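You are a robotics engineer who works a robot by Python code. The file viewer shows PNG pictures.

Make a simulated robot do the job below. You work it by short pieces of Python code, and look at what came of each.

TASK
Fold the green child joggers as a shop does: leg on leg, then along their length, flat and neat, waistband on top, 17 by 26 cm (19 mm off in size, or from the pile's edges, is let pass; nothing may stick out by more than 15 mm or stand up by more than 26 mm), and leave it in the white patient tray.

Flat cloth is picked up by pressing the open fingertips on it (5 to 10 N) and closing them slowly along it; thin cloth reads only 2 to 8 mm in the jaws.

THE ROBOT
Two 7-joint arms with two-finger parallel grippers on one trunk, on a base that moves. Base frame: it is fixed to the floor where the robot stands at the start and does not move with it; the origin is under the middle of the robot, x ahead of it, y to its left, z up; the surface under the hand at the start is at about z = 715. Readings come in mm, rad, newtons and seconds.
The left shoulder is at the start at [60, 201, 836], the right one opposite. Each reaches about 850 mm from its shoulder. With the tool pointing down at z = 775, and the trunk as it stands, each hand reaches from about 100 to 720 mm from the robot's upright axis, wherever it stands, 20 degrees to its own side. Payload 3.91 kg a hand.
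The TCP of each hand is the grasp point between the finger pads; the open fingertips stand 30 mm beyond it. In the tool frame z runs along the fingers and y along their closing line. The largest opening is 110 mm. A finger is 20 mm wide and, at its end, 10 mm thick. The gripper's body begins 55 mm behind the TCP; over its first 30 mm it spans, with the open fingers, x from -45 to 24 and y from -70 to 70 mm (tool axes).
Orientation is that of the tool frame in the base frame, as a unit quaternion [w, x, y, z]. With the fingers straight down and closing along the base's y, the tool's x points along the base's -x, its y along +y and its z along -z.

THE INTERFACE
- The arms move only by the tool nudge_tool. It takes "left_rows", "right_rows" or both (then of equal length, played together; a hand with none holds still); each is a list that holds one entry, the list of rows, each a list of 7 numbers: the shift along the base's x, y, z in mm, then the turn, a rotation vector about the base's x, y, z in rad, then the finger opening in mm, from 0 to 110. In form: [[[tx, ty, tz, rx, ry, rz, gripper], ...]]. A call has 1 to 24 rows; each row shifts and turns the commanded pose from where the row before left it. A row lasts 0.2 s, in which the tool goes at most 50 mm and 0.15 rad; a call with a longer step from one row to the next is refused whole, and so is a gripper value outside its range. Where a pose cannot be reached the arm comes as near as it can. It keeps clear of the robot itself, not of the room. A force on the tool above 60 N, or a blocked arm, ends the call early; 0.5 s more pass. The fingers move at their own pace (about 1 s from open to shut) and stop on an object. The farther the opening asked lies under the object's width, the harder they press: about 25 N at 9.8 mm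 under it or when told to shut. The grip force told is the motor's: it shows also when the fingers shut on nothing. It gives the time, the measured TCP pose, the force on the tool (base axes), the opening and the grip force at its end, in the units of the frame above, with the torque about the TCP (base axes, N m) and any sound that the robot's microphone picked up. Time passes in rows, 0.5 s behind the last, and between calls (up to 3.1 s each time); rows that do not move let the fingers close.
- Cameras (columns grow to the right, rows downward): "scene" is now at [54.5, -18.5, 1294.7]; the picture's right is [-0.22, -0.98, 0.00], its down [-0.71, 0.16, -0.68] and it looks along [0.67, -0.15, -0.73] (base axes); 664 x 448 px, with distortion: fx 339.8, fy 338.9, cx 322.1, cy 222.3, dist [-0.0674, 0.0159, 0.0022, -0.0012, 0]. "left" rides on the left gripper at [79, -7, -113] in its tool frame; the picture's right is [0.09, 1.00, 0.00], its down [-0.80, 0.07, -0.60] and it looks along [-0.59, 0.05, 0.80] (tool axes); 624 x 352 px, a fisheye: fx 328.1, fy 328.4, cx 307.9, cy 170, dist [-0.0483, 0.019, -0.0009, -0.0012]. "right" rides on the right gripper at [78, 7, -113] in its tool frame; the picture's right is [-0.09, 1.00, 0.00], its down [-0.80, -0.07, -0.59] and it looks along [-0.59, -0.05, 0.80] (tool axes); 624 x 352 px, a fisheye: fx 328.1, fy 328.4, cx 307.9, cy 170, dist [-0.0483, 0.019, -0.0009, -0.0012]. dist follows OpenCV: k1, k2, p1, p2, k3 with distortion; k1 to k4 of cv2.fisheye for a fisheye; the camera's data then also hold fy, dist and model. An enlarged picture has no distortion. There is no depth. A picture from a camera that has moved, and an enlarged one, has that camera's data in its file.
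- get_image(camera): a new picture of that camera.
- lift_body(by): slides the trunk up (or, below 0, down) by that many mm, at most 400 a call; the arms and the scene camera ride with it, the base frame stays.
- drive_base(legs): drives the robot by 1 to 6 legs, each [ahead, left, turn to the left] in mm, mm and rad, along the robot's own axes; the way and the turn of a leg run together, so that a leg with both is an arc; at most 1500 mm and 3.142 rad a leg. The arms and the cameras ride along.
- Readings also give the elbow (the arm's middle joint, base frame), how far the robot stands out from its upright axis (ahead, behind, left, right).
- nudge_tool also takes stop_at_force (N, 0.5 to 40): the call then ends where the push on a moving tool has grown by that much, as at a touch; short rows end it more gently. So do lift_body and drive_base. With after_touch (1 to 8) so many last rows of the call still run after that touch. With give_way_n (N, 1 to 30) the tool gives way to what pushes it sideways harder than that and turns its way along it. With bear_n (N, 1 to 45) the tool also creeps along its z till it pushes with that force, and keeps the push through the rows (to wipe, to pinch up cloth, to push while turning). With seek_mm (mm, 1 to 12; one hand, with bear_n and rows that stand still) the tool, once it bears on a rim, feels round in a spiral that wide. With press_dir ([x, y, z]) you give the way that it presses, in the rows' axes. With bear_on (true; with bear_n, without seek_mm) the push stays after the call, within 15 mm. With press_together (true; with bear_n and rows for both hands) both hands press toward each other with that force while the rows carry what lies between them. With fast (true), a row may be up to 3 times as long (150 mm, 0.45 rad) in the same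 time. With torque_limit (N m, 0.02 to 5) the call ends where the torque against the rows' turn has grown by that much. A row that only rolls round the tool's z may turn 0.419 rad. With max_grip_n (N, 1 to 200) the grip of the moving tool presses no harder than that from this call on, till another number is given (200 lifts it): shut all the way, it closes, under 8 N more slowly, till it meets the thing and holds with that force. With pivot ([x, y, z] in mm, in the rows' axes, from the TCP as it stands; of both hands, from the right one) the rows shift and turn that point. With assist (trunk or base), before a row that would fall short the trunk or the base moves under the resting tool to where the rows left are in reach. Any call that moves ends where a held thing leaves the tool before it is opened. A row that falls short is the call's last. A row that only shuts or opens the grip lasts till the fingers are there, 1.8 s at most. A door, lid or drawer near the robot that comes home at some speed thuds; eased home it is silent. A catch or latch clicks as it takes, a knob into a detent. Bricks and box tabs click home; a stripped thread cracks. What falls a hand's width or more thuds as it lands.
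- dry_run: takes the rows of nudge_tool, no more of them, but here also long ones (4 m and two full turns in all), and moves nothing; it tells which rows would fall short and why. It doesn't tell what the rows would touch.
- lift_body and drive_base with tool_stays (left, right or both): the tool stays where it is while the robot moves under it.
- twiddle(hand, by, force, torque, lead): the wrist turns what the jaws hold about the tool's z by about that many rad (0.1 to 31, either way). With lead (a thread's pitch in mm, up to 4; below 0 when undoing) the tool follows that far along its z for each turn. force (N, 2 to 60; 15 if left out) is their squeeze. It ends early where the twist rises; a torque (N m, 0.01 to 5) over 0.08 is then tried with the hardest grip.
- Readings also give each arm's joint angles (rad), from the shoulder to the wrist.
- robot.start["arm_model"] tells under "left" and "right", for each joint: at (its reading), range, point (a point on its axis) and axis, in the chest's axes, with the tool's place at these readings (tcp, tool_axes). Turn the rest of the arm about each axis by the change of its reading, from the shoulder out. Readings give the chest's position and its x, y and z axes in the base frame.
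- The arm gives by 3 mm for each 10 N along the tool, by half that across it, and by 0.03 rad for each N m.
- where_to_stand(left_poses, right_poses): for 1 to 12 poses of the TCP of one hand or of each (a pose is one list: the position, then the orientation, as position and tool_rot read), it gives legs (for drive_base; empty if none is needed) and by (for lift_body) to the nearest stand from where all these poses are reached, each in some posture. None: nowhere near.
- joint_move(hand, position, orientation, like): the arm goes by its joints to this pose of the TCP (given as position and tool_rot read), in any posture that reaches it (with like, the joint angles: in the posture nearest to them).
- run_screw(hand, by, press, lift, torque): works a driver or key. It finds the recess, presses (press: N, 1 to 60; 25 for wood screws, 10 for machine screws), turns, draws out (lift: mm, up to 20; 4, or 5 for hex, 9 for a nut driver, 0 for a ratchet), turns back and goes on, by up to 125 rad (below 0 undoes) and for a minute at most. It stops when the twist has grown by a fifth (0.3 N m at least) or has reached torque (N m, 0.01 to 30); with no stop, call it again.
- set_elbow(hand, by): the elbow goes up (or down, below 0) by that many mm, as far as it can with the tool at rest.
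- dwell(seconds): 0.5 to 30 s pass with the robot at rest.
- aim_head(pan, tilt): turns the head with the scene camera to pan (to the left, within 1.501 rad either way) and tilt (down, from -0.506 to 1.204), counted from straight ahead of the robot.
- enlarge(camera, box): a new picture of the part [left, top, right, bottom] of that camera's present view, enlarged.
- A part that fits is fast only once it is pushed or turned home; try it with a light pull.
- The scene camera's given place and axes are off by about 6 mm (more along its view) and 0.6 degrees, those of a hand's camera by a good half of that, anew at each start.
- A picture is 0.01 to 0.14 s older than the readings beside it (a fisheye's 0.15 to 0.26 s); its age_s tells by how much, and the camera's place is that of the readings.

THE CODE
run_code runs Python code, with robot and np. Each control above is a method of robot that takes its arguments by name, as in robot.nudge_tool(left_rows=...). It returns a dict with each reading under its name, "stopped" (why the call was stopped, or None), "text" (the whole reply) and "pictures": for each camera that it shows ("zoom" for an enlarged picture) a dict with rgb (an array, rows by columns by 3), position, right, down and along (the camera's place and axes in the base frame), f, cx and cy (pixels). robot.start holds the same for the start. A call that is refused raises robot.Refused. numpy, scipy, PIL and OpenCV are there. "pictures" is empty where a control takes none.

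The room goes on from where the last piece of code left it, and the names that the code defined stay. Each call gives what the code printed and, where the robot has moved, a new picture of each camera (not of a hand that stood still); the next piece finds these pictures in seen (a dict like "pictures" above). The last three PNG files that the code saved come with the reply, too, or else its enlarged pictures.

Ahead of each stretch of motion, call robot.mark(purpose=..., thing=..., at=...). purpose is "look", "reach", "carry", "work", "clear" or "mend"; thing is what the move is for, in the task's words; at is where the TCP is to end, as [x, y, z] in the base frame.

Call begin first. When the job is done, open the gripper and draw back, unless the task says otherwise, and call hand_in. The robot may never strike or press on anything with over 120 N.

Request:
begin()

```text
The code runs in /workdir/runs/start0.
time: 0.0
left_position: [482.1, 222.0, 989.6]
left_tool_rot: [-0.001, 0.0, 1.0, 0.0]
left_contact_force: [0.0, 0.0, 0.0]
left_moment: [0.0, 0.0, 0.0]
left_gripper_width: 110.0
left_grasp_force: 0.0
left_joint angles: [-0.244, 0.37, -0.002, 1.107, -0.344, 1.742, 0.195]
left_elbow: [178.0, 282.0, 1142.0]
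right_position: [524.5, -233.8, 955.3]
right_tool_rot: [0.001, 0.001, 1.0, 0.001]
right_contact_force: [0.0, 0.0, 0.0]
right_moment: [0.0, 0.0, 0.0]
right_gripper_width: 110.0
right_grasp_force: 0.1
right_joint angles: [-0.225, 0.485, -0.089, 1.028, -0.305, 1.672, 0.12]
right_elbow: [214.0, -271.0, 1129.0]
trunk travel left (down, up): [-280.0, 310.0]
robot x, y, heading: [-1.7, -0.0, -0.002]
stands out: [570.0, 290.0, 350.0, 340.0]
chest position: [1.7, -0.0, 835.9]
chest axes: [[1.0, 0.0, -0.002], [0.0, 1.0, 0.0], [0.002, 0.0, 1.0]]
head pan, tilt: [-0.222, 0.815]
at 0 s; pictures: scene, right, left
```

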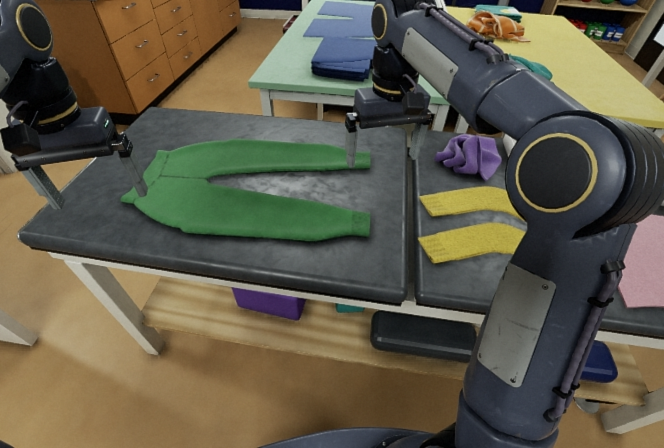

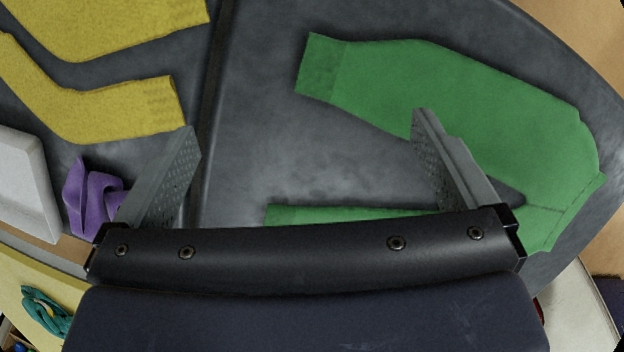

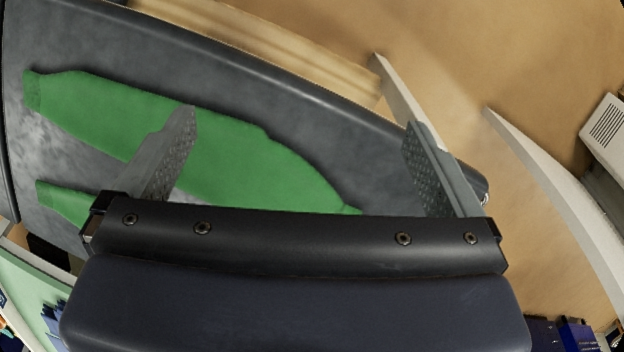

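```python
import numpy as np, cv2
from PIL import Image
print(robot.start.keys())
for k,v in robot.start['pictures'].items():
    print(k,{a:(b if a!='rgb' else b.shape) for a,b in v.items()})
print(robot.start['arm_model'])
r=robot.enlarge(camera='scene',box=[100,100,400,300])
z=r['pictures']['zoom']; print({a:(b if a!='rgb' else b.shape) for a,b in z.items()})
print(r['text'])
```

```text
dict_keys(['stopped', 'text', 'time', 'left_position', 'left_tool_rot', 'left_contact_force', 'left_moment', 'left_gripper_width', 'left_grasp_force', 'left_joint angles', 'left_elbow', 'right_position', 'right_tool_rot', 'right_contact_force', 'right_moment', 'right_gripper_width', 'right_grasp_force', 'right_joint angles', 'right_elbow', 'trunk travel left (down, up)', 'robot x, y, heading', 'stands out', 'chest position', 'chest axes', 'head pan, tilt', 'pictures', 'arm_model'])
scene {'position': array([  54.5,  -18.5, 1294.7]), 'right': array([-2.202e-01, -9.755e-01,  4.000e-04]), 'down': array([-0.7116,  0.1603, -0.6841]), 'along': array([ 0.6672, -0.1509, -0.7294]), 'f': 339.8, 'cx': 322.1, 'cy': 222.3, 'fy': 338.9, 'dist': array([-0.0674,  0.0159,  0.0022, -0.0012,  0.    ]), 'model': 'radial', 'age_s': 0.099, 'rgb': (448, 664, 3)}
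right {'position': array([ 445.7, -226.3, 1068.8]), 'right': array([0.0888, 0.9961, 0.0016]), 'down': array([ 0.8004, -0.0723,  0.5951]), 'along': array([ 0.5928, -0.0515, -0.8036]), 'f': 328.1, 'cx': 307.9, 'cy': 170.0, 'fy': 328.4, 'dist': array([-0.0483,  0.019 , -0.0009, -0.0012]), 'model': 'fisheye', 'age_s': 0.183, 'rgb': (352, 624, 3)}
left {'position': array([ 404. ,  215.9, 1101.7]), 'right': array([-0.0882,  0.9961, -0.    ]), 'down': array([0.8018, 0.071 , 0.5935]), 'along': array([ 0.5912,  0.0523, -0.8049]), 'f': 328.1, 'cx': 307.9, 'cy': 170.0, 'fy': 328.4, 'dist': array([-0.0483,  0.019 , -0.0009, -0.0012]), 'model': 'fisheye', 'age_s': 0.213, 'rgb': (352, 624, 3)}
{'left': {'at': [-0.24435, 0.36931, -0.00227, 1.10602, -0.34418, 1.74201, 0.19548], 'range': [[-2.25147, 2.25147], [-1.46608, 2.05949], [-2.56563, 2.56563], [0.03491, 2.6529], [-2.86234, 2.86234], [-2.00713, 2.00713], [-3.00197, 3.00197]], 'point': [[58.6, 146.2, -150.8], [58.3, 201.4, 0.3], [93.6, 225.5, 92.3], [176.1, 281.8, 306.8], [272.5, 262.6, 324.1], [477.5, 222.0, 360.9], [477.7, 222.0, 290.9]], 'axis': [[-0.0019, 0.3429, 0.9394], [0.2426, 0.9115, -0.3322], [-0.3485, -0.2377, -0.9067], [0.2405, 0.9122, -0.3316], [-0.9661, 0.1917, -0.1733], [0.1945, 0.9809, 0.0007], [-0.003, -0.0001, 1.0]], 'slides': [False, False, False, False, False, False, False], 'tcp': [478.1, 222.0, 155.9], 'tool_axes': [[-1.0, 0.0003, -0.003], [0.0003, 1.0, 0.0001], [0.003, 0.0001, -1.0]]}, 'right': {'at': [-0.22427, 0.48573, -0.08971, 1.0287, -0.30473, 1.6722, 0.12025], 'range': [[-2.25147, 2.25147], [-1.46608, 2.05949], [-2.56563, 2.56563], [0.03491, 2.6529], [-2.86234, 2.86234], [-2.00713, 2.00713], [-3.00197, 3.00197]], 'point': [[58.6, -146.2, -150.8], [58.3, -201.4, 0.3], [104.3, -222.3, 88.3], [211.6, -270.9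, 293.5], [310.1, -259.2, 304.1], [519.6, -234.2, 326.7], [520.0, -234.0, 256.7]], 'axis': [[0.0019, 0.3429, -0.9394], [-0.2231, 0.9158, 0.3339], [0.4534, -0.2057, 0.8672], [-0.1449, 0.9431, 0.2994], [0.9873, 0.1178, 0.1066], [-0.1186, 0.9929, 0.0011], [0.0052, 0.0018, -1.0]], 'slides': [False, False, False, False, False, False, False], 'tcp': [520.7, -233.8, 121.7], 'tool_axes': [[-1.0, 0.0014, -0.0052], [0.0014, 1.0, 0.0018], [0.0052, 0.0018, -1.0]]}}
{'position': array([  54.5,  -18.5, 1294.7]), 'right': array([-2.202e-01, -9.755e-01,  4.000e-04]), 'down': array([-0.7116,  0.1603, -0.6841]), 'along': array([ 0.6672, -0.1509, -0.7294]), 'f': 730.2, 'cx': 493.9, 'cy': 274.8, 'age_s': 0.099, 'rgb': (447, 664, 3)}
2.15 times; it has an f, cx and cy of its own
at 0 s; pictures: 002_zoom.png
```

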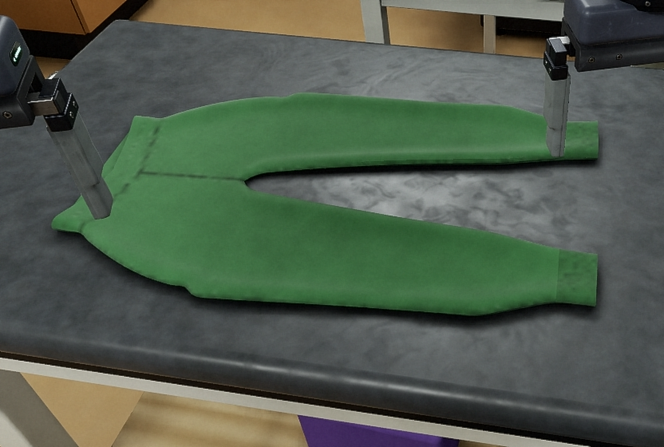

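```python
import numpy as np, cv2
from PIL import Image
def proj(c,P):
    P=np.asarray(P,float); sh=P.shape[:-1]; d=P.reshape(-1,3)-c['position']
    x=d@c['right']; y=d@c['down']; z=d@c['along']
    fy=c.get('fy',c['f']); m=c.get('model')
    if m=='fisheye':
        r=np.hypot(x,y)+1e-9; th=np.arctan2(r,z); k=c['dist']
        td=th*(1+k[0]*th**2+k[1]*th**4+k[2]*th**6+k[3]*th**8)
        a=x/r*td; b=y/r*td
        bad=th>1.5
    else:
        bad=z<1
        z=np.where(bad,1,z)
        a=x/z;b=y/z
        if m=='radial':
            k1,k2,p1,p2,k3=c['dist']; r2=a*a+b*b; f=1+k1*r2+k2*r2**2+k3*r2**3
            a,b=a*f+2*p1*a*b+p2*(r2+2*a*a), b*f+p1*(r2+2*b*b)+2*p2*a*b
    u=c['f']*a+c['cx']; v=fy*b+c['cy']
    u[bad]=-1e4
    return np.stack([u,v],-1).reshape(sh+(2,))
def ray(c,u,v):
    fy=c.get('fy',c['f']); m=c.get('model')
    K=np.array([[c['f'],0,c['cx']],[0,fy,c['cy']],[0,0,1]])
    p=np.array([[[u,v]]],float)
    if m=='fisheye': a,b=cv2.fisheye.undistortPoints(p,K,np.array(c['dist'],float))[0,0]
    elif m=='radial': a,b=cv2.undistortPoints(p,K,np.array(c['dist'],float))[0,0]
    else: a,b=(u-c['cx'])/c['f'],(v-c['cy'])/fy
    d=a*c['right']+b*c['down']+c['along']
    return d/np.linalg.norm(d)
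def onz(c,u,v,z=715):
    d=ray(c,u,v); return c['position']+d*(z-c['position'][2])/d[2]
def tri(obs):
    A=np.zeros((3,3));b=np.zeros(3)
    for c,u,v in obs:
        d=ray(c,u,v);M=np.eye(3)-np.outer(d,d);A+=M;b+=M@c['position']
    p=np.linalg.solve(A,b)
    res=[np.linalg.norm(np.cross(p-c['position'],ray(c,u,v))) for c,u,v in obs]
    return p,res
def top(c,x0,x1,y0,y1,z=715,s=1.5,grid=50,name=None,pts=None):
    # picture: up = +x, left = +y
    H=int((x1-x0)*s);W=int((y1-y0)*s)
    X=x1-(np.arange(H))/s;Y=y1-(np.arange(W))/s
    P=np.stack(np.broadcast_arrays(X[:,None],Y[None,:],np.full((H,W),float(z))),-1)
    uv=proj(c,P).astype(np.float32)
    im=cv2.remap(np.ascontiguousarray(c['rgb']),uv[...,0],uv[...,1],cv2.INTER_CUBIC)
    raw=im.copy()
    if grid:
        ov=im.copy()
        for x in range(int(np.ceil(x0/grid))*grid,int(x1)+1,grid):
            r=int((x1-x)*s);cv2.line(ov,(0,r),(W,r),(255,255,255),1)
        for y in range(int(np.ceil(y0/grid))*grid,int(y1)+1,grid):
            q=int((y1-y)*s);cv2.line(ov,(q,0),(q,H),(255,255,255),1)
        im=cv2.addWeighted(ov,0.25,im,0.75,0)
        for x in range(int(np.ceil(x0/grid))*grid,int(x1)+1,grid):
            r=int((x1-x)*s);cv2.putText(im,str(x),(2,r-2),0,0.4,(255,255,0),1)
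        for y in range(int(np.ceil(y0/grid))*grid,int(y1)+1,grid):
            q=int((y1-y)*s);cv2.putText(im,str(y),(q+2,12),0,0.4,(255,255,0),1)
    if pts is not None:
        for p in pts: cv2.circle(im,(int((y1-p[1])*s),int((x1-p[0])*s)),3,(255,0,0),-1)
    if name: Image.fromarray(im).save(name)
    return raw
S0=robot.start['pictures']
Z0=z
top(Z0,330,850,-350,400,name='t_scene.png')
top(S0['right'],330,850,-650,400,s=1.1,name='t_right.png')
top(S0['left'],330,850,-350,400,name='t_left.png')
```

```text
at 0 s; pictures: t_scene.png, t_right.png, t_left.png
```

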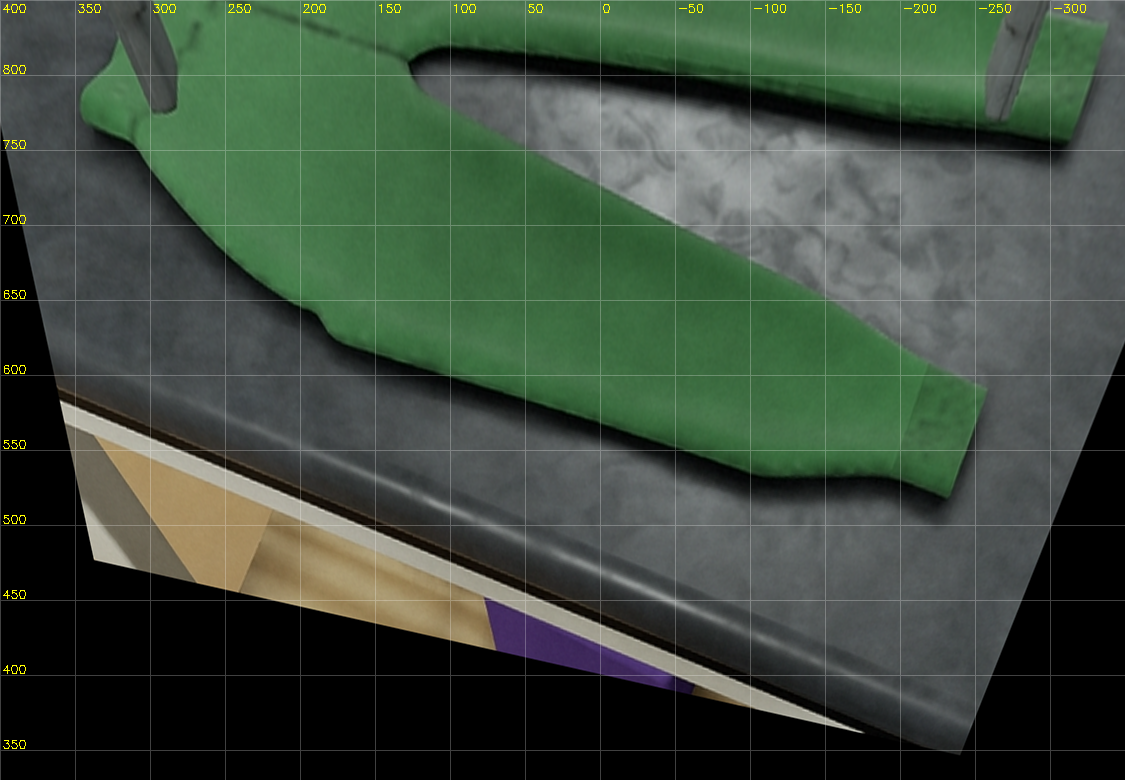

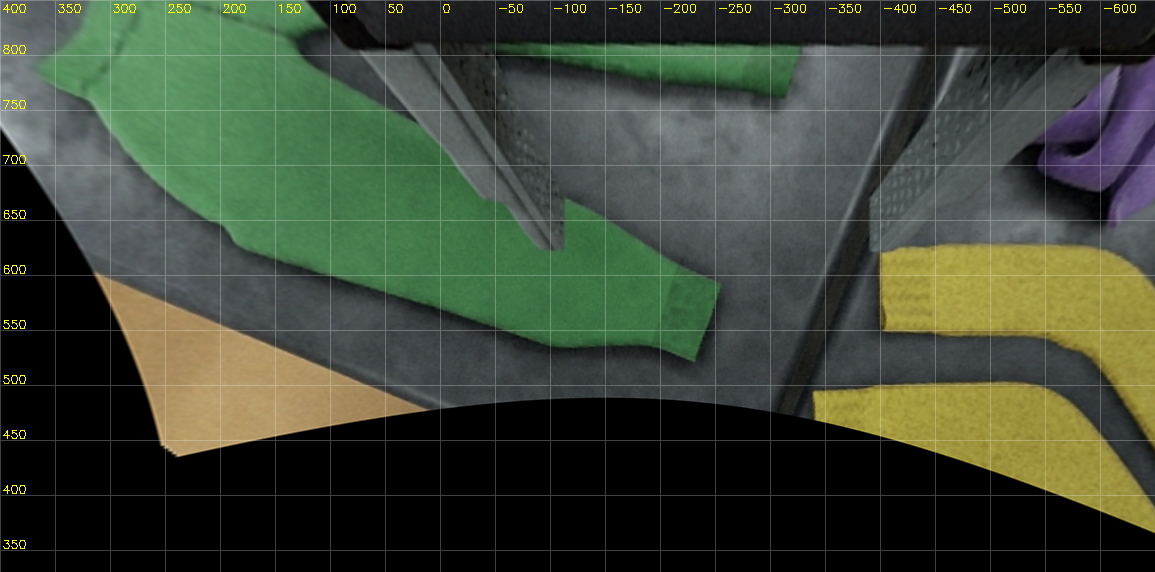

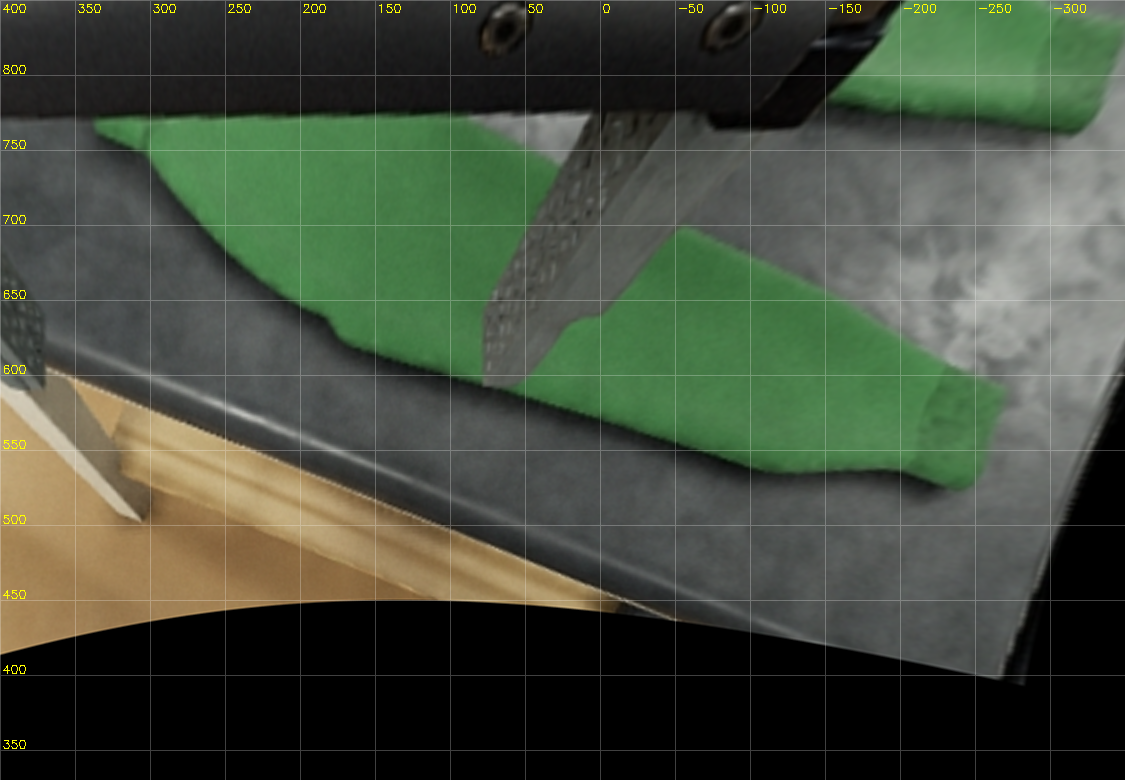

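```python
top(Z0,400,1150,-450,450,z=722,s=1.2,name='t_scene.png')
robot.mark(purpose='look',thing='white patient tray',at=[524,-234,955])
r=robot.aim_head(pan=-0.95,tilt=0.7)
print(r['text'])
print(r['pictures'].keys())
```

```text
time: 1.5
left_position: [482.2, 222.2, 989.9]
left_tool_rot: [-0.001, 0.0, 1.0, 0.0]
left_contact_force: [0.0, 0.0, 0.0]
left_moment: [0.0, -0.01, 0.0]
left_gripper_width: 110.0
left_grasp_force: 0.0
left_joint angles: [-0.244, 0.37, -0.002, 1.103, -0.344, 1.744, 0.195]
left_elbow: [179.0, 282.0, 1142.0]
right_position: [524.6, -233.6, 955.6]
right_tool_rot: [0.0, 0.001, 1.0, 0.001]
right_contact_force: [-0.3, 0.2, 0.0]
right_moment: [-0.02, -0.04, 0.0]
right_gripper_width: 110.0
right_grasp_force: 0.1
right_joint angles: [-0.225, 0.487, -0.089, 1.026, -0.305, 1.674, 0.12]
right_elbow: [214.0, -271.0, 1129.0]
trunk travel left (down, up): [-280.0, 310.0]
robot x, y, heading: [-1.7, -0.0, -0.002]
stands out: [570.0, 290.0, 350.0, 340.0]
chest position: [1.7, -0.0, 835.9]
chest axes: [[1.0, 0.0, -0.002], [0.0, 1.0, 0.0], [0.002, 0.0, 1.0]]
head pan, tilt: [-0.949, 0.7]
dict_keys([])
at 1 s; pictures: scene, t_scene.png
```

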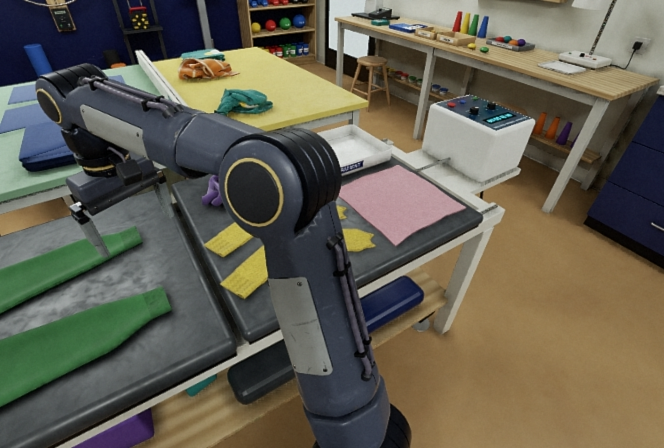

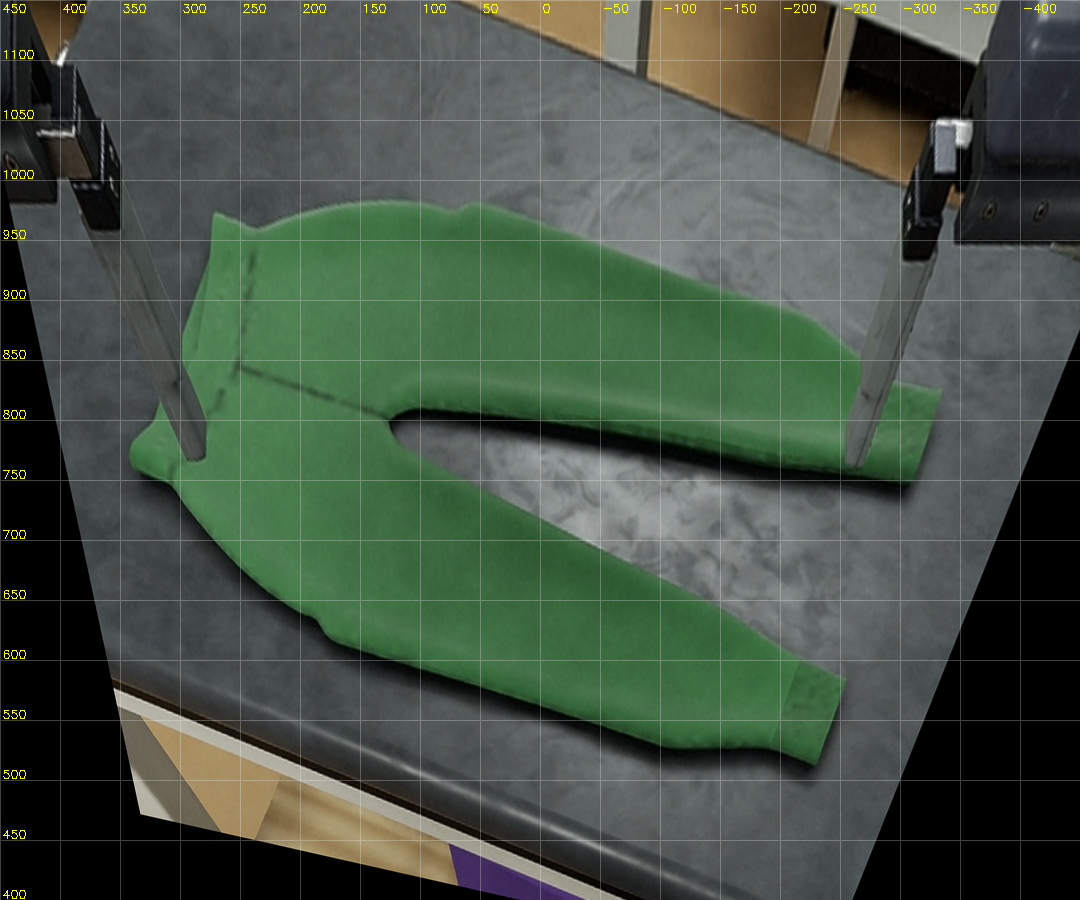

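```python
S1=seen['scene']
print({a:(b if a!='rgb' else b.shape) for a,b in S1.items()})
r=robot.enlarge(camera='scene',box=[290,105,430,200]); Z1=r['pictures']['zoom']
Image.fromarray(Z1['rgb']).save('z1.png')
top(S1,-100,1100,-1500,-200,z=715,s=0.8,grid=100,name='t_scene.png')
top(S0['right'],200,1100,-1300,-200,z=715,s=0.8,grid=100,name='t_right.png')
```

```text
{'position': array([  24.7,  -72.8, 1304.8]), 'right': array([-0.8129, -0.5824,  0.0016]), 'down': array([-0.3763,  0.5232, -0.7646]), 'along': array([ 0.4445, -0.6222, -0.6444]), 'f': 339.8, 'cx': 322.1, 'cy': 222.3, 'fy': 338.9, 'dist': array([-0.0674,  0.0159,  0.0022, -0.0012,  0.    ]), 'model': 'radial', 'age_s': 0.11, 'rgb': (448, 664, 3)}
at 1 s; pictures: z1.png, t_scene.png, t_right.png
```

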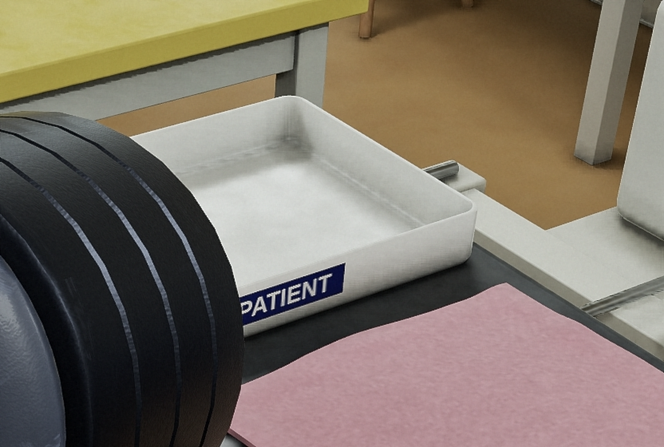

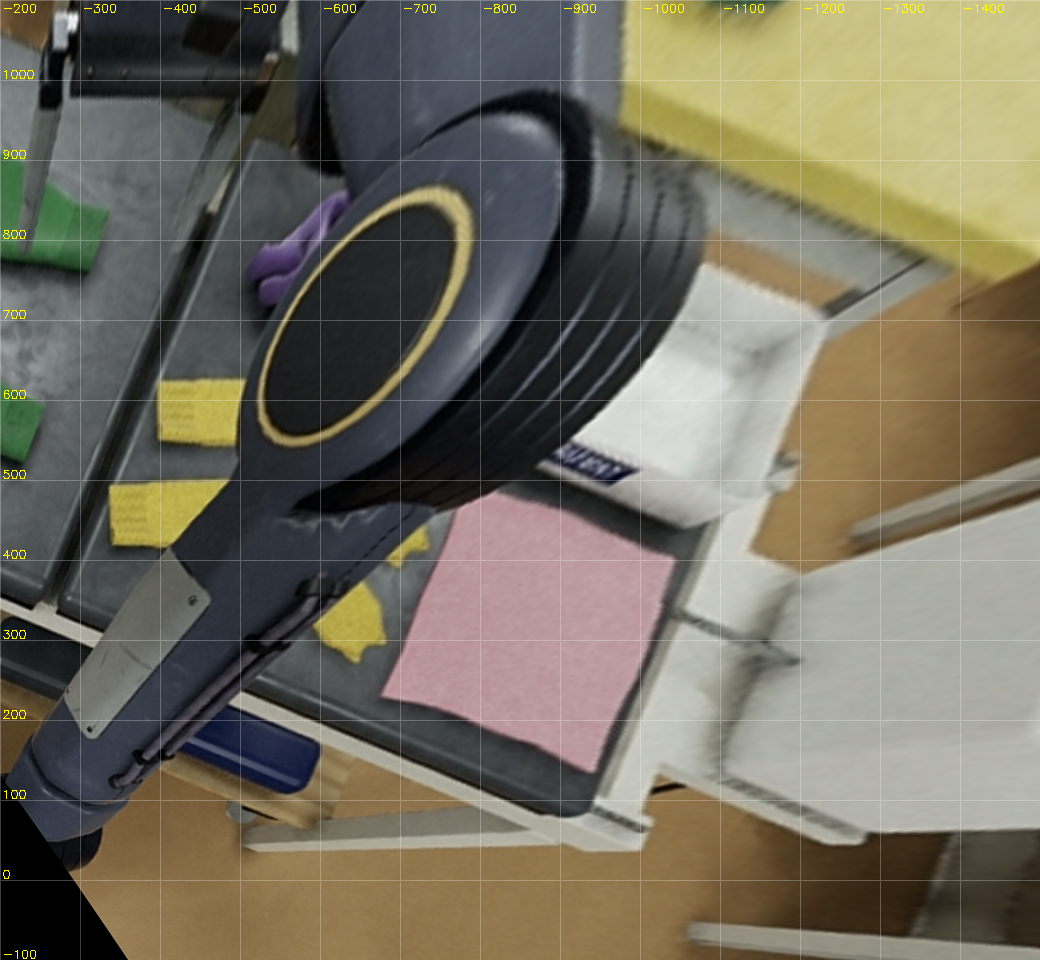

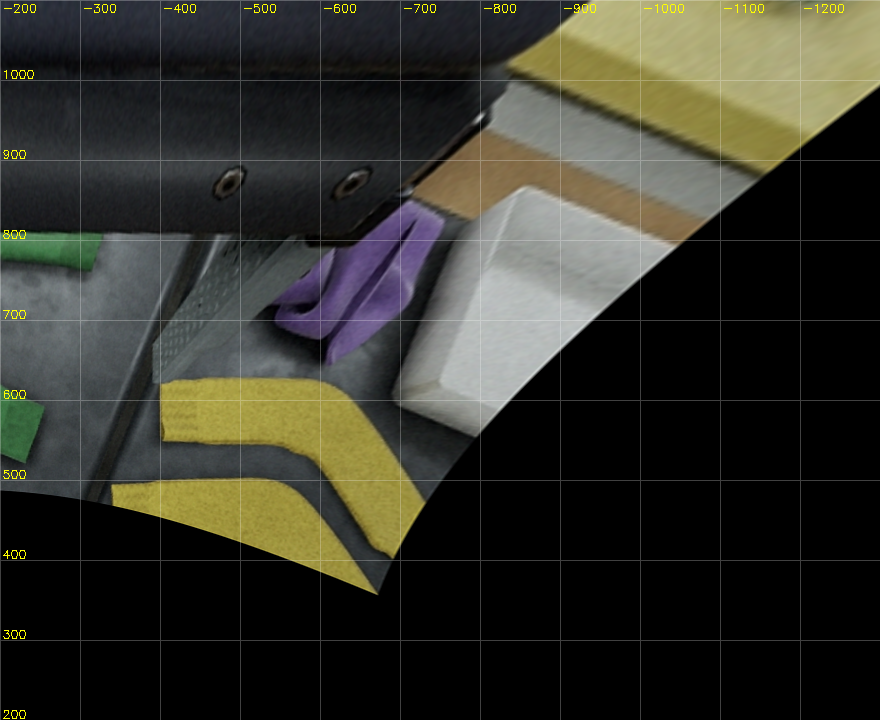

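```python
def crop(c,box,s,name):
    l,t,r,b=box
    im=cv2.resize(c['rgb'][t:b,l:r],None,fx=s,fy=s,interpolation=cv2.INTER_CUBIC)
    Image.fromarray(im).save(name)
r=robot.enlarge(camera='right',box=[280,20,400,110]); ZR=r['pictures']['zoom']
r=robot.enlarge(camera='right',box=[480,90,624,260]); ZR2=r['pictures']['zoom']
r=robot.enlarge(camera='scene',box=[60,210,200,340]); ZS=r['pictures']['zoom']
```

```text
at 1 s; pictures: 006_zoom.png, 007_zoom.png, 008_zoom.png
```

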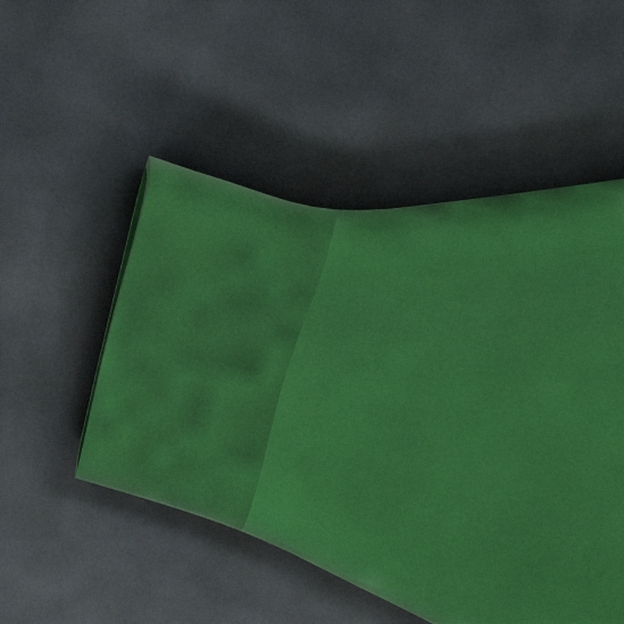

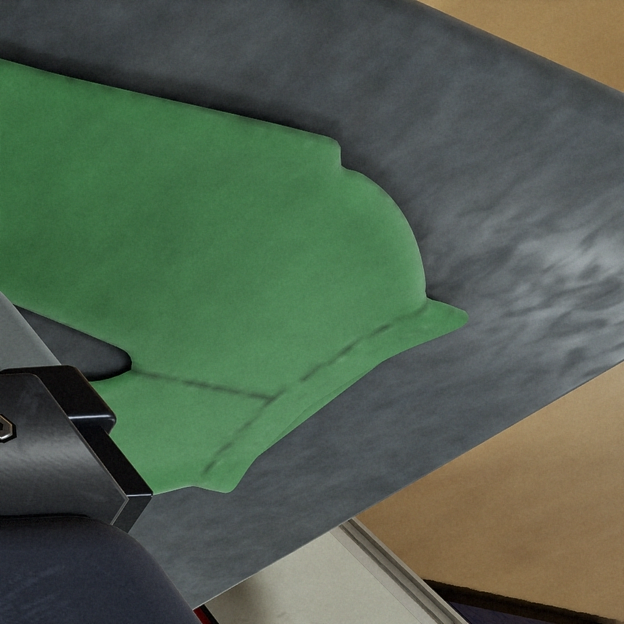

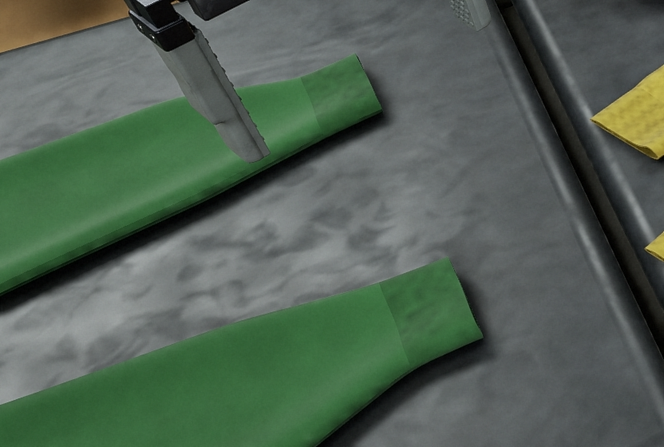

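```python
np.set_printoptions(precision=1,suppress=True)
print('near cuff outer',tri([(ZR,149,156),(ZS,483,338),(Z0,596,305)]))
print('near cuff inner',tri([(ZR,76,478),(ZS,446,257),(Z0,597,254)]))
print('near cuff seam inner',tri([(ZR,244,528),(ZS,379,282),(Z0,560,249)]))
print('waist seam centre',tri([(ZR2,275,397),(Z0,141,172)]))
print('crotch',tri([(ZR2,132,371),(Z0,245,181)]))
print('waist far corner',tri([(ZR2,230,492),(Z0,134,116)]))
print('waist near corner',tri([(ZR2,468,318),(Z0,52,224)]))
print('hip notch',tri([(ZR2,341,166),(Z0,186,287)]))
print('far cuff',tri([(ZS,357,54),(Z0,598,123)]),tri([(ZS,382,111),(Z0,598,158)]))
print('sock',tri([(ZS,591,119),(S0['right'],175,75)]),tri([(ZS,591,119),(S0['right'],185,126)]))
```

```text
near cuff outer (array([ 521.7, -231.7,  712.3]), [np.float64(1.2352304090206367), np.float64(1.6316371649884382), np.float64(2.619043929272478)])
near cuff inner (array([ 592.4, -255.6,  715.4]), [np.float64(1.218733225270379), np.float64(1.9084242164068341), np.float64(3.0553758071132706)])
near cuff seam inner (array([ 607. , -216.3,  718.4]), [np.float64(2.392919479411623), np.float64(1.1130718580756545), np.float64(3.4779686397144642)])
waist seam centre (array([846.3, 251.4, 723.5]), [np.float64(2.1521426651256608), np.float64(2.152142665125603)])
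crotch (array([808.5, 127.4, 718.9]), [np.float64(3.6439852663093744), np.float64(3.6439852663093424)])
waist far corner (array([969.9, 271.4, 726.5]), [np.float64(2.678443567874068), np.float64(2.678443567873917)])
waist near corner (array([767.1, 340.1, 727.3]), [np.float64(3.5609277726821045), np.float64(3.5609277726820374)])
hip notch (array([638.8, 187.4, 720.3]), [np.float64(3.280598977852002), np.float64(3.2805989778521134)])
far cuff (array([ 789.6, -321.7,  745.9]), [np.float64(1.5675011532436685), np.float64(1.5675011532438436)]) (array([ 711.8, -295.2,  751.4]), [np.float64(0.2031084218342828), np.float64(0.20310842183427297)])
sock (array([ 521.6, -345.2,  814.2]), [np.float64(2.3623606244673434), np.float64(2.3623606244672084)]) (array([ 622. , -399.1,  714.7]), [np.float64(1.665640607107128), np.float64(1.6656406071072798)])
at 1 s; pictures: none, as the robot has not moved
```

```python
robot.mark(purpose='look',thing='floor between base and couch',at=[524,-234,955])
r=robot.aim_head(pan=-0.2,tilt=1.1)
S2=robot.get_image(camera='scene')['pictures']['scene']
# garment frame
O=np.array([846.,251.]); M=np.array([667.,-282.])
es=(M-O)/np.linalg.norm(M-O); ew=np.array([-es[1],es[0]])
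print(es*100,ew*100,np.degrees(np.arctan2(ew[1],ew[0])))
def topr(c,org,ang,a0,a1,b0,b1,z=715,s=1.5,grid=50,name=None,pts=None):
    # frame with origin org, a = ahead at heading ang, b = left
    ca,sa=np.cos(ang),np.sin(ang)
    R=np.array([[ca,sa,0],[-sa,ca,0],[0,0,1]])
    c2=dict(c); c2['position']=R@(c['position']-np.array([org[0],org[1],0]))
    for k in('right','down','along'): c2[k]=R@c[k]
    return top(c2,a0,a1,b0,b1,z,s,grid,name,pts)
angG=np.arctan2(ew[1],ew[0])
topr(Z0,O,angG,-230,230,-620,100,z=719,s=1.6,name='g.png');
```

```text
[-31.8 -94.8] [ 94.8 -31.8] -18.56384799693982
at 3 s; pictures: scene, g.png
```

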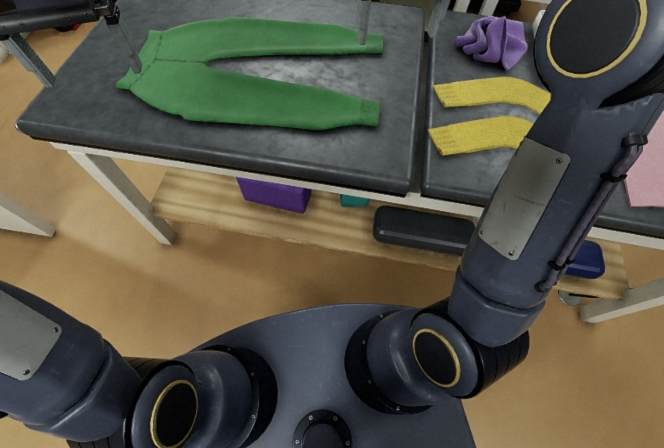

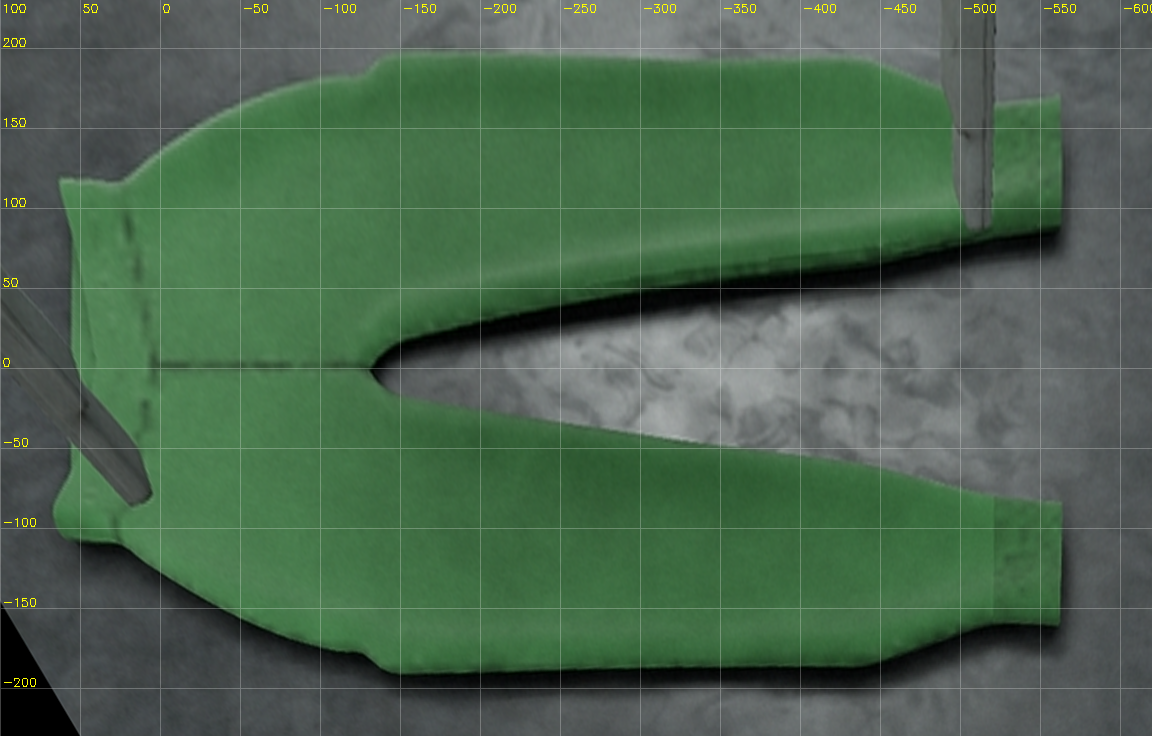

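```python
from scipy.spatial.transform import Rotation as Rot
angT=np.radians(-22.4); nT=np.array([np.cos(angT),np.sin(angT)]); vT=np.array([-nT[1],nT[0]])
def nv(p): return np.array([p[:2]@nT,p[:2]@vT])
for z_ in (150,200,250,300):
    print(z_,[nv(onz(S2,u,v,z_)) for u,v in [(152,218),(300,243),(455,270),(628,297)]],[nv(onz(S0['left'],u,v,z_)) for u,v in [(380,72),(240,0)]])
print('leg foot',nv(onz(S2,168,245,0)),nv(onz(S0['scene'],153,354,0)),nv(onz(S2,583,322,0)))
print('edge',[nv(onz(S2,u,v,690)) for u,v in [(30,138),(200,165),(410,197),(600,225)]])
def G(w,b,z=0): 
    p=O+w*ew-b*es; return np.array([p[0],p[1],z])
R0=Rot.from_quat([0,1,0,0])
def ori(yaw,tilt=0,roll=0):
    # yaw about z; tilt>0: fingers lean forward (ahead); roll>0: fingers lean to the left
    return Rot.from_euler('z',yaw)*Rot.from_euler('x',roll)*Rot.from_euler('y',-tilt)*R0
def q(R): x,y,z,w=R.as_quat(); return [w,x,y,z]
def Rq(qq): return Rot.from_quat([qq[1],qq[2],qq[3],qq[0]])
print(ori(0,0.3).as_matrix()*100)
for tilt in (0,0.2,0.4):
  for ex in (0,50,100):
    try:
        r=robot.where_to_stand(left_poses=[list(G(145+ex,-40,745))+q(ori(angG,tilt))],right_poses=[list(G(165+ex,-480,745))+q(ori(angG,tilt))])
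        print(tilt,ex,r['text'])
    except robot.Refused as e: print(e)
```

```text
150 [array([492.2, 745. ]), array([499. , 171.7]), array([ 501.3, -382.4]), array([ 515. , -997.4])] [array([478. , 701.4]), array([468.2, 226.8])]
200 [array([472. , 711.9]), array([478.5, 164.2]), array([ 480.8, -365.3]), array([ 493.8, -952.9])] [array([468.2, 683.2]), array([458.9, 233.4])]
250 [array([451.9, 678.8]), array([458.1, 156.6]), array([ 460.2, -348.1]), array([ 472.6, -908.4])] [array([458.4, 664.9]), array([449.6, 240.1])]
300 [array([431.7, 645.8]), array([437.6, 149.1]), array([ 439.6, -331. ]), array([ 451.5, -863.9])] [array([448.6, 646.6]), array([440.3, 246.8])]
leg foot [447.7 725.6] [450.4 737.4] [ 444.5 -929.8]
edge [array([416.7, 765.4]), array([413.5, 338.8]), array([ 418.3, -104.7]), array([ 429.8, -489.9])]
[[-95.5   0.   29.6]
 [  0.  100.    0. ]
 [-29.6   0.  -95.5]]
0 0 legs: None
by: None
0 50 legs: None
by: None
0 100 legs: None
by: None
0.2 0 legs: [[300.0, 300.0, 0.0], [0.0, 0.0, -0.262]]
by: 100.0
0.2 50 legs: None
by: None
0.2 100 legs: None
by: None
0.4 0 legs: [[225.0, 150.0, 0.0], [0.0, 0.0, -0.262]]
by: 100.0
0.4 50 legs: [[300.0, 300.0, 0.0], [0.0, 0.0, -0.262]]
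by: 100.0
0.4 100 legs: None
by: None
at 3 s; pictures: scene
```

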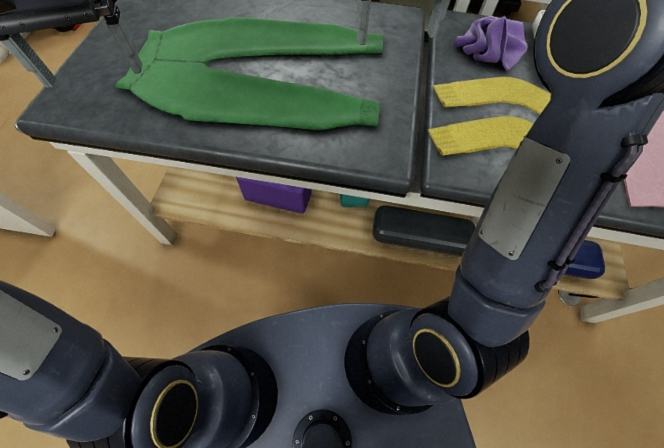

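```python
import itertools
res=set()
for n_ in (800,840,870,900,930):
  for v_ in (-700,-400,-100,0,100,200,300):
    p=n_*nT+v_*vT
    r=robot.where_to_stand(right_poses=[[p[0],p[1],745]+q(ori(angT,0.0))])
    L=r['legs']
    if L:
        print(n_,v_,L,r['by'],nv(np.array(L[0][:2])))
    else: print(n_,v_,L)
```

```text
800 -700 [[0.0, -450.0, 0.0]] 200.0 [ 171.5 -416. ]
800 -400 [[75.0, -150.0, 0.0], [0.0, 0.0, 0.262]] 100.0 [ 126.5 -110.1]
800 -100 [[150.0, -75.0, 0.0]] 200.0 [167.3 -12.2]
800 0 [[150.0, 75.0, 0.0], [0.0, 0.0, 0.262]] 100.0 [110.1 126.5]
800 100 [[225.0, 150.0, 0.0]] 100.0 [150.9 224.4]
800 200 [[150.0, 75.0, 0.0], [0.0, 0.0, 0.524]] 100.0 [110.1 126.5]
800 300 [[225.0, 225.0, 0.0], [0.0, 0.0, 0.262]] 100.0 [122.3 293.8]
840 -700 [[0.0, -450.0, 0.0], [0.0, 0.0, 0.262]] 200.0 [ 171.5 -416. ]
840 -400 [[0.0, -300.0, 0.0], [0.0, 0.0, 0.524]] 100.0 [ 114.3 -277.4]
840 -100 [[150.0, -75.0, 0.0], [0.0, 0.0, 0.262]] 200.0 [167.3 -12.2]
840 0 [[150.0, -75.0, 0.0], [0.0, 0.0, 0.262]] 200.0 [167.3 -12.2]
840 100 [[150.0, -75.0, 0.0], [0.0, 0.0, 0.524]] 200.0 [167.3 -12.2]
840 200 [[150.0, 0.0, 0.0], [0.0, 0.0, 1.047]] 0.0 [138.7  57.2]
840 300 [[225.0, 150.0, 0.0], [0.0, 0.0, 0.524]] 200.0 [150.9 224.4]
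870 -700 [[0.0, -450.0, 0.0], [0.0, 0.0, 0.262]] 200.0 [ 171.5 -416. ]
870 -400 [[0.0, -375.0, 0.0], [0.0, 0.0, 1.047]] 100.0 [ 142.9 -346.7]
870 -100 [[150.0, -75.0, 0.0], [0.0, 0.0, 0.524]] 200.0 [167.3 -12.2]
870 0 [[150.0, -75.0, 0.0], [0.0, 0.0, 0.524]] 200.0 [167.3 -12.2]
870 100 [[150.0, 0.0, 0.0], [0.0, 0.0, 1.047]] 100.0 [138.7  57.2]
870 200 [[225.0, 150.0, 0.0], [0.0, 0.0, 0.524]] 200.0 [150.9 224.4]
870 300 [[300.0, 300.0, 0.0], [0.0, 0.0, 0.524]] 200.0 [163.  391.7]
900 -700 [[0.0, -450.0, 0.0], [0.0, 0.0, 0.262]] 200.0 [ 171.5 -416. ]
900 -400 [[0.0, -450.0, 0.0], [0.0, 0.0, 1.047]] 200.0 [ 171.5 -416. ]
900 -100 [[150.0, -75.0, 0.0], [0.0, 0.0, 0.524]] 200.0 [167.3 -12.2]
900 0 [[150.0, -75.0, 0.0], [0.0, 0.0, 0.524]] 200.0 [167.3 -12.2]
900 100 [[150.0, -75.0, 0.0], [0.0, 0.0, 1.047]] 200.0 [167.3 -12.2]
900 200 [[225.0, 150.0, 0.0], [0.0, 0.0, 0.524]] 200.0 [150.9 224.4]
900 300 [[225.0, 150.0, 0.0], [0.0, 0.0, 1.047]] 100.0 [150.9 224.4]
930 -700 [[0.0, -450.0, 0.0], [0.0, 0.0, 0.262]] 200.0 [ 171.5 -416. ]
930 -400 [[0.0, -450.0, 0.0], [0.0, 0.0, 1.047]] 200.0 [ 171.5 -416. ]
930 -100 [[150.0, -75.0, 0.0], [0.0, 0.0, 0.524]] 200.0 [167.3 -12.2]
930 0 [[150.0, -75.0, 0.0], [0.0, 0.0, 0.524]] 200.0 [167.3 -12.2]
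930 100 [[150.0, -75.0, 0.0], [0.0, 0.0, 1.047]] 200.0 [167.3 -12.2]
930 200 [[225.0, 150.0, 0.0], [0.0, 0.0, 0.524]] 200.0 [150.9 224.4]
930 300 [[225.0, 150.0, 0.0], [0.0, 0.0, 1.047]] 100.0 [150.9 224.4]
at 3 s; pictures: scene
```

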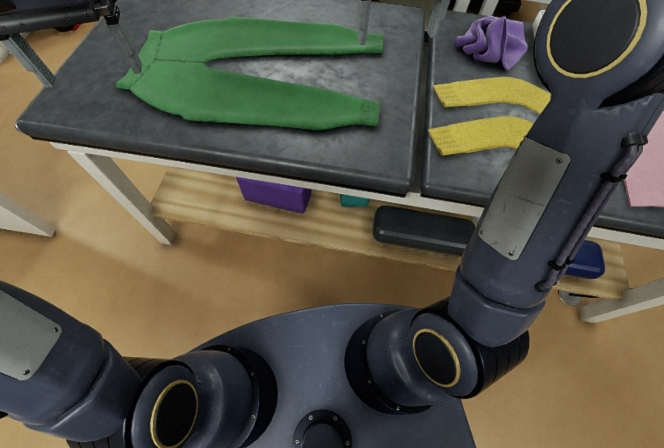

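```python
from scipy.optimize import least_squares
AM=robot.start['arm_model']
def fk(hand,qs):
    m=AM[hand]; R=np.eye(3); t=np.zeros(3); pts=[]
    for i in range(7):
        a=np.array(m['axis'][i]); a/=np.linalg.norm(a); p=np.array(m['point'][i])
        pts.append(R@p+t)
        Ri=Rot.from_rotvec(a*(qs[i]-m['at'][i])).as_matrix()
        t=t+R@(p-Ri@p); R=R@Ri
    return R@np.array(m['tcp'])+t, R@np.array(m['tool_axes']).T, pts
def ik(hand,P,R,base,q0=None):
    # base=(x,y,heading,chest z)
    Rb=Rot.from_euler('z',base[2]); Pl=Rb.inv().apply(np.array(P)-[base[0],base[1],base[3]]); Rl=(Rb.inv()*R).as_matrix()
    rg=np.array(AM[hand]['range']); q0=np.array(AM[hand]['at']) if q0 is None else np.array(q0)
    def f(x):
        p,Rm,_=fk(hand,x)
        return np.r_[p-Pl,200*Rot.from_matrix(Rl@Rm.T).as_rotvec(),0.3*(x-q0)]
    s=least_squares(f,np.clip(q0,rg[:,0]+.06,rg[:,1]-.06),bounds=(rg[:,0]+.05,rg[:,1]-.05))
    return s.x,np.linalg.norm(s.fun[:6])
def oriw(hand,tilt=0,yaw=0):
    # closing along w, camera outward; tilt>0: fingers lean away from the robot
    sg=-1 if hand=='left' else 1
    return Rot.from_euler('z',angG)*Rot.from_euler('y',-tilt)*Rot.from_euler('z',sg*np.pi/2+yaw)*R0
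print(oriw('left').as_matrix()[:,0],oriw('right').as_matrix()[:,0])
pb=G(-543,-275); print(pb,nv(pb))
base=(pb[0],pb[1],angG,946)
np.set_printoptions(precision=2,suppress=True)
for hand,b in(('left',-60),('right',-495)):
    q0=None
    for w,z_,t in[(0,950,0),(146,745,0),(100,840,.2),(0,880,.45),(-100,820,.6),(-130,755,.6)]:
        q0,e=ik(hand,G(w,b,z_),oriw(hand,t),base,q0); print(hand,w,z_,q0,round(e,1))
print('white leg at left',onz(S2,50,236,0))
```

```text
[0.3 0.9 0. ] [-0.3 -0.9 -0. ]
[243.7 163.2   0. ] [163.1 243.7]
left 0 950 [ 0.04  0.6   0.27  1.25 -0.5   1.41 -1.27] 0.0
left 146 745 [ 0.07  1.33  0.21  0.49 -0.57  1.36 -1.46] 0.0
left 100 840 [ 0.07  0.88  0.21  1.11 -0.61  1.05 -1.28] 0.0
left 0 880 [ 0.04  0.46  0.14  1.77 -0.77  0.61 -1.  ] 0.0
left -100 820 [ 0.32  0.38  0.38  2.28 -1.88  0.44  0.08] 0.0
left -130 755 [ 0.53  0.61  0.5   2.39 -2.37  0.66  0.44] 0.0
right 0 950 [ 0.01  0.59  0.2   1.25 -0.46  1.39 -1.31] 0.0
right 146 745 [ 0.06  1.33  0.16  0.49 -0.51  1.36 -1.48] 0.0
right 100 840 [ 0.05  0.87  0.16  1.11 -0.55  1.03 -1.31] 0.0
right 0 880 [ 0.    0.45  0.08  1.77 -0.72  0.59 -1.05] 0.0
right -100 820 [ 0.31  0.37  0.34  2.28 -1.89  0.41  0.07] 0.0
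right -130 755 [ 0.53  0.6   0.48  2.39 -2.39  0.64  0.45] 0.0
white leg at left [ 834.76 1009.33    0.  ]
at 3 s; pictures: none, as the robot has not moved
```

```python
def leg_to(cur,tgt):
    th=tgt[2]-cur[2]; c,s=np.cos(cur[2]),np.sin(cur[2])
    d=np.array([[c,s],[-s,c]])@(np.array(tgt[:2])-np.array(cur[:2]))
    if abs(th)<1e-4: return [float(d[0]),float(d[1]),0.0]
    V=np.array([[np.sin(th),-(1-np.cos(th))],[1-np.cos(th),np.sin(th)]])/th
    a=np.linalg.solve(V,d); return [float(a[0]),float(a[1]),float(th)]
def show(r):
    for k in ('stopped','time','left_position','left_contact_force','left_gripper_width','left_grasp_force','right_position','right_contact_force','right_gripper_width','right_grasp_force','robot x, y, heading','chest position'):
        if k in r: print(k,r[k],end='; ')
    print()
ST=r0=None
pb=G(-545,-275)
lg=leg_to([-1.7,0,-0.002],[pb[0],pb[1],angG]); print(lg)
robot.mark(purpose='reach',thing='far leg of the green joggers',at=list(G(146,-60,745)))
r=robot.drive_base(legs=[lg]); print(r['text'])
r=robot.lift_body(by=110); show(r)
r=robot.aim_head(pan=0,tilt=0.88); ST=r; print(r['text'])
```

```text
[214.62175098885353, 202.03174719688064, -0.32200026938635407]
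time: 5.3
left_position: [774.3, 218.6, 989.7]
left_tool_rot: [-0.001, 0.164, 0.986, 0.0]
left_contact_force: [0.0, 0.1, 0.0]
left_moment: [-0.01, -0.01, 0.0]
left_gripper_width: 110.0
left_grasp_force: 0.1
left_joint angles: [-0.244, 0.37, -0.002, 1.103, -0.344, 1.745, 0.194]
left_elbow: [506.0, 373.0, 1142.0]
right_position: [667.4, -226.4, 955.4]
right_tool_rot: [0.0, 0.164, 0.986, 0.001]
right_contact_force: [0.7, -0.1, -0.2]
right_moment: [0.01, 0.09, -0.01]
right_gripper_width: 110.0
right_grasp_force: 0.0
right_joint angles: [-0.225, 0.487, -0.089, 1.026, -0.304, 1.674, 0.12]
right_elbow: [361.0, -161.0, 1129.0]
trunk travel left (down, up): [-280.0, 310.0]
robot x, y, heading: [246.3, 166.9, -0.325]
stands out: [570.0, 290.0, 350.0, 340.0]
chest position: [247.8, 163.4, 835.9]
chest axes: [[0.9465, -0.3227, -0.0022], [0.3227, 0.9465, 0.0], [0.0021, -0.0007, 1.0]]
head pan, tilt: [-0.199, 1.101]
stopped None; time 7.2; left_position [775.0, 219.0, 1099.0]; left_contact_force [-0.1, -0.1, 0.1]; left_gripper_width 110.0; left_grasp_force 0.0; right_position [667.8, -226.4, 1064.3]; right_contact_force [-0.3, -0.1, -0.2]; right_gripper_width 110.0; right_grasp_force 0.0; robot x, y, heading [246.4, 166.9, -0.325]; chest position [248.1, 163.3, 946.0]; 
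time: 8.4
left_position: [774.9, 218.8, 1099.4]
left_tool_rot: [-0.001, 0.163, 0.987, 0.0]
left_contact_force: [0.0, 0.0, 0.0]
left_moment: [0.0, 0.0, 0.0]
left_gripper_width: 110.0
left_grasp_force: 0.1
left_joint angles: [-0.243, 0.37, -0.002, 1.105, -0.344, 1.744, 0.194]
left_elbow: [506.0, 373.0, 1252.0]
right_position: [667.8, -226.1, 1065.0]
right_tool_rot: [0.0, 0.164, 0.986, 0.001]
right_contact_force: [0.3, -0.1, -0.2]
right_moment: [0.0, 0.04, -0.01]
right_gripper_width: 110.0
right_grasp_force: 0.0
right_joint angles: [-0.22, 0.487, -0.082, 1.028, -0.307, 1.674, 0.124]
right_elbow: [362.0, -162.0, 1239.0]
trunk travel left (down, up): [-390.0, 200.0]
robot x, y, heading: [246.4, 166.9, -0.325]
stands out: [570.0, 290.0, 350.0, 340.0]
chest position: [248.0, 163.4, 946.0]
chest axes: [[0.9465, -0.3227, -0.002], [0.3227, 0.9465, 0.0], [0.0019, -0.0007, 1.0]]
head pan, tilt: [0.0, 0.88]
at 8 s; pictures: scene, right, left
```

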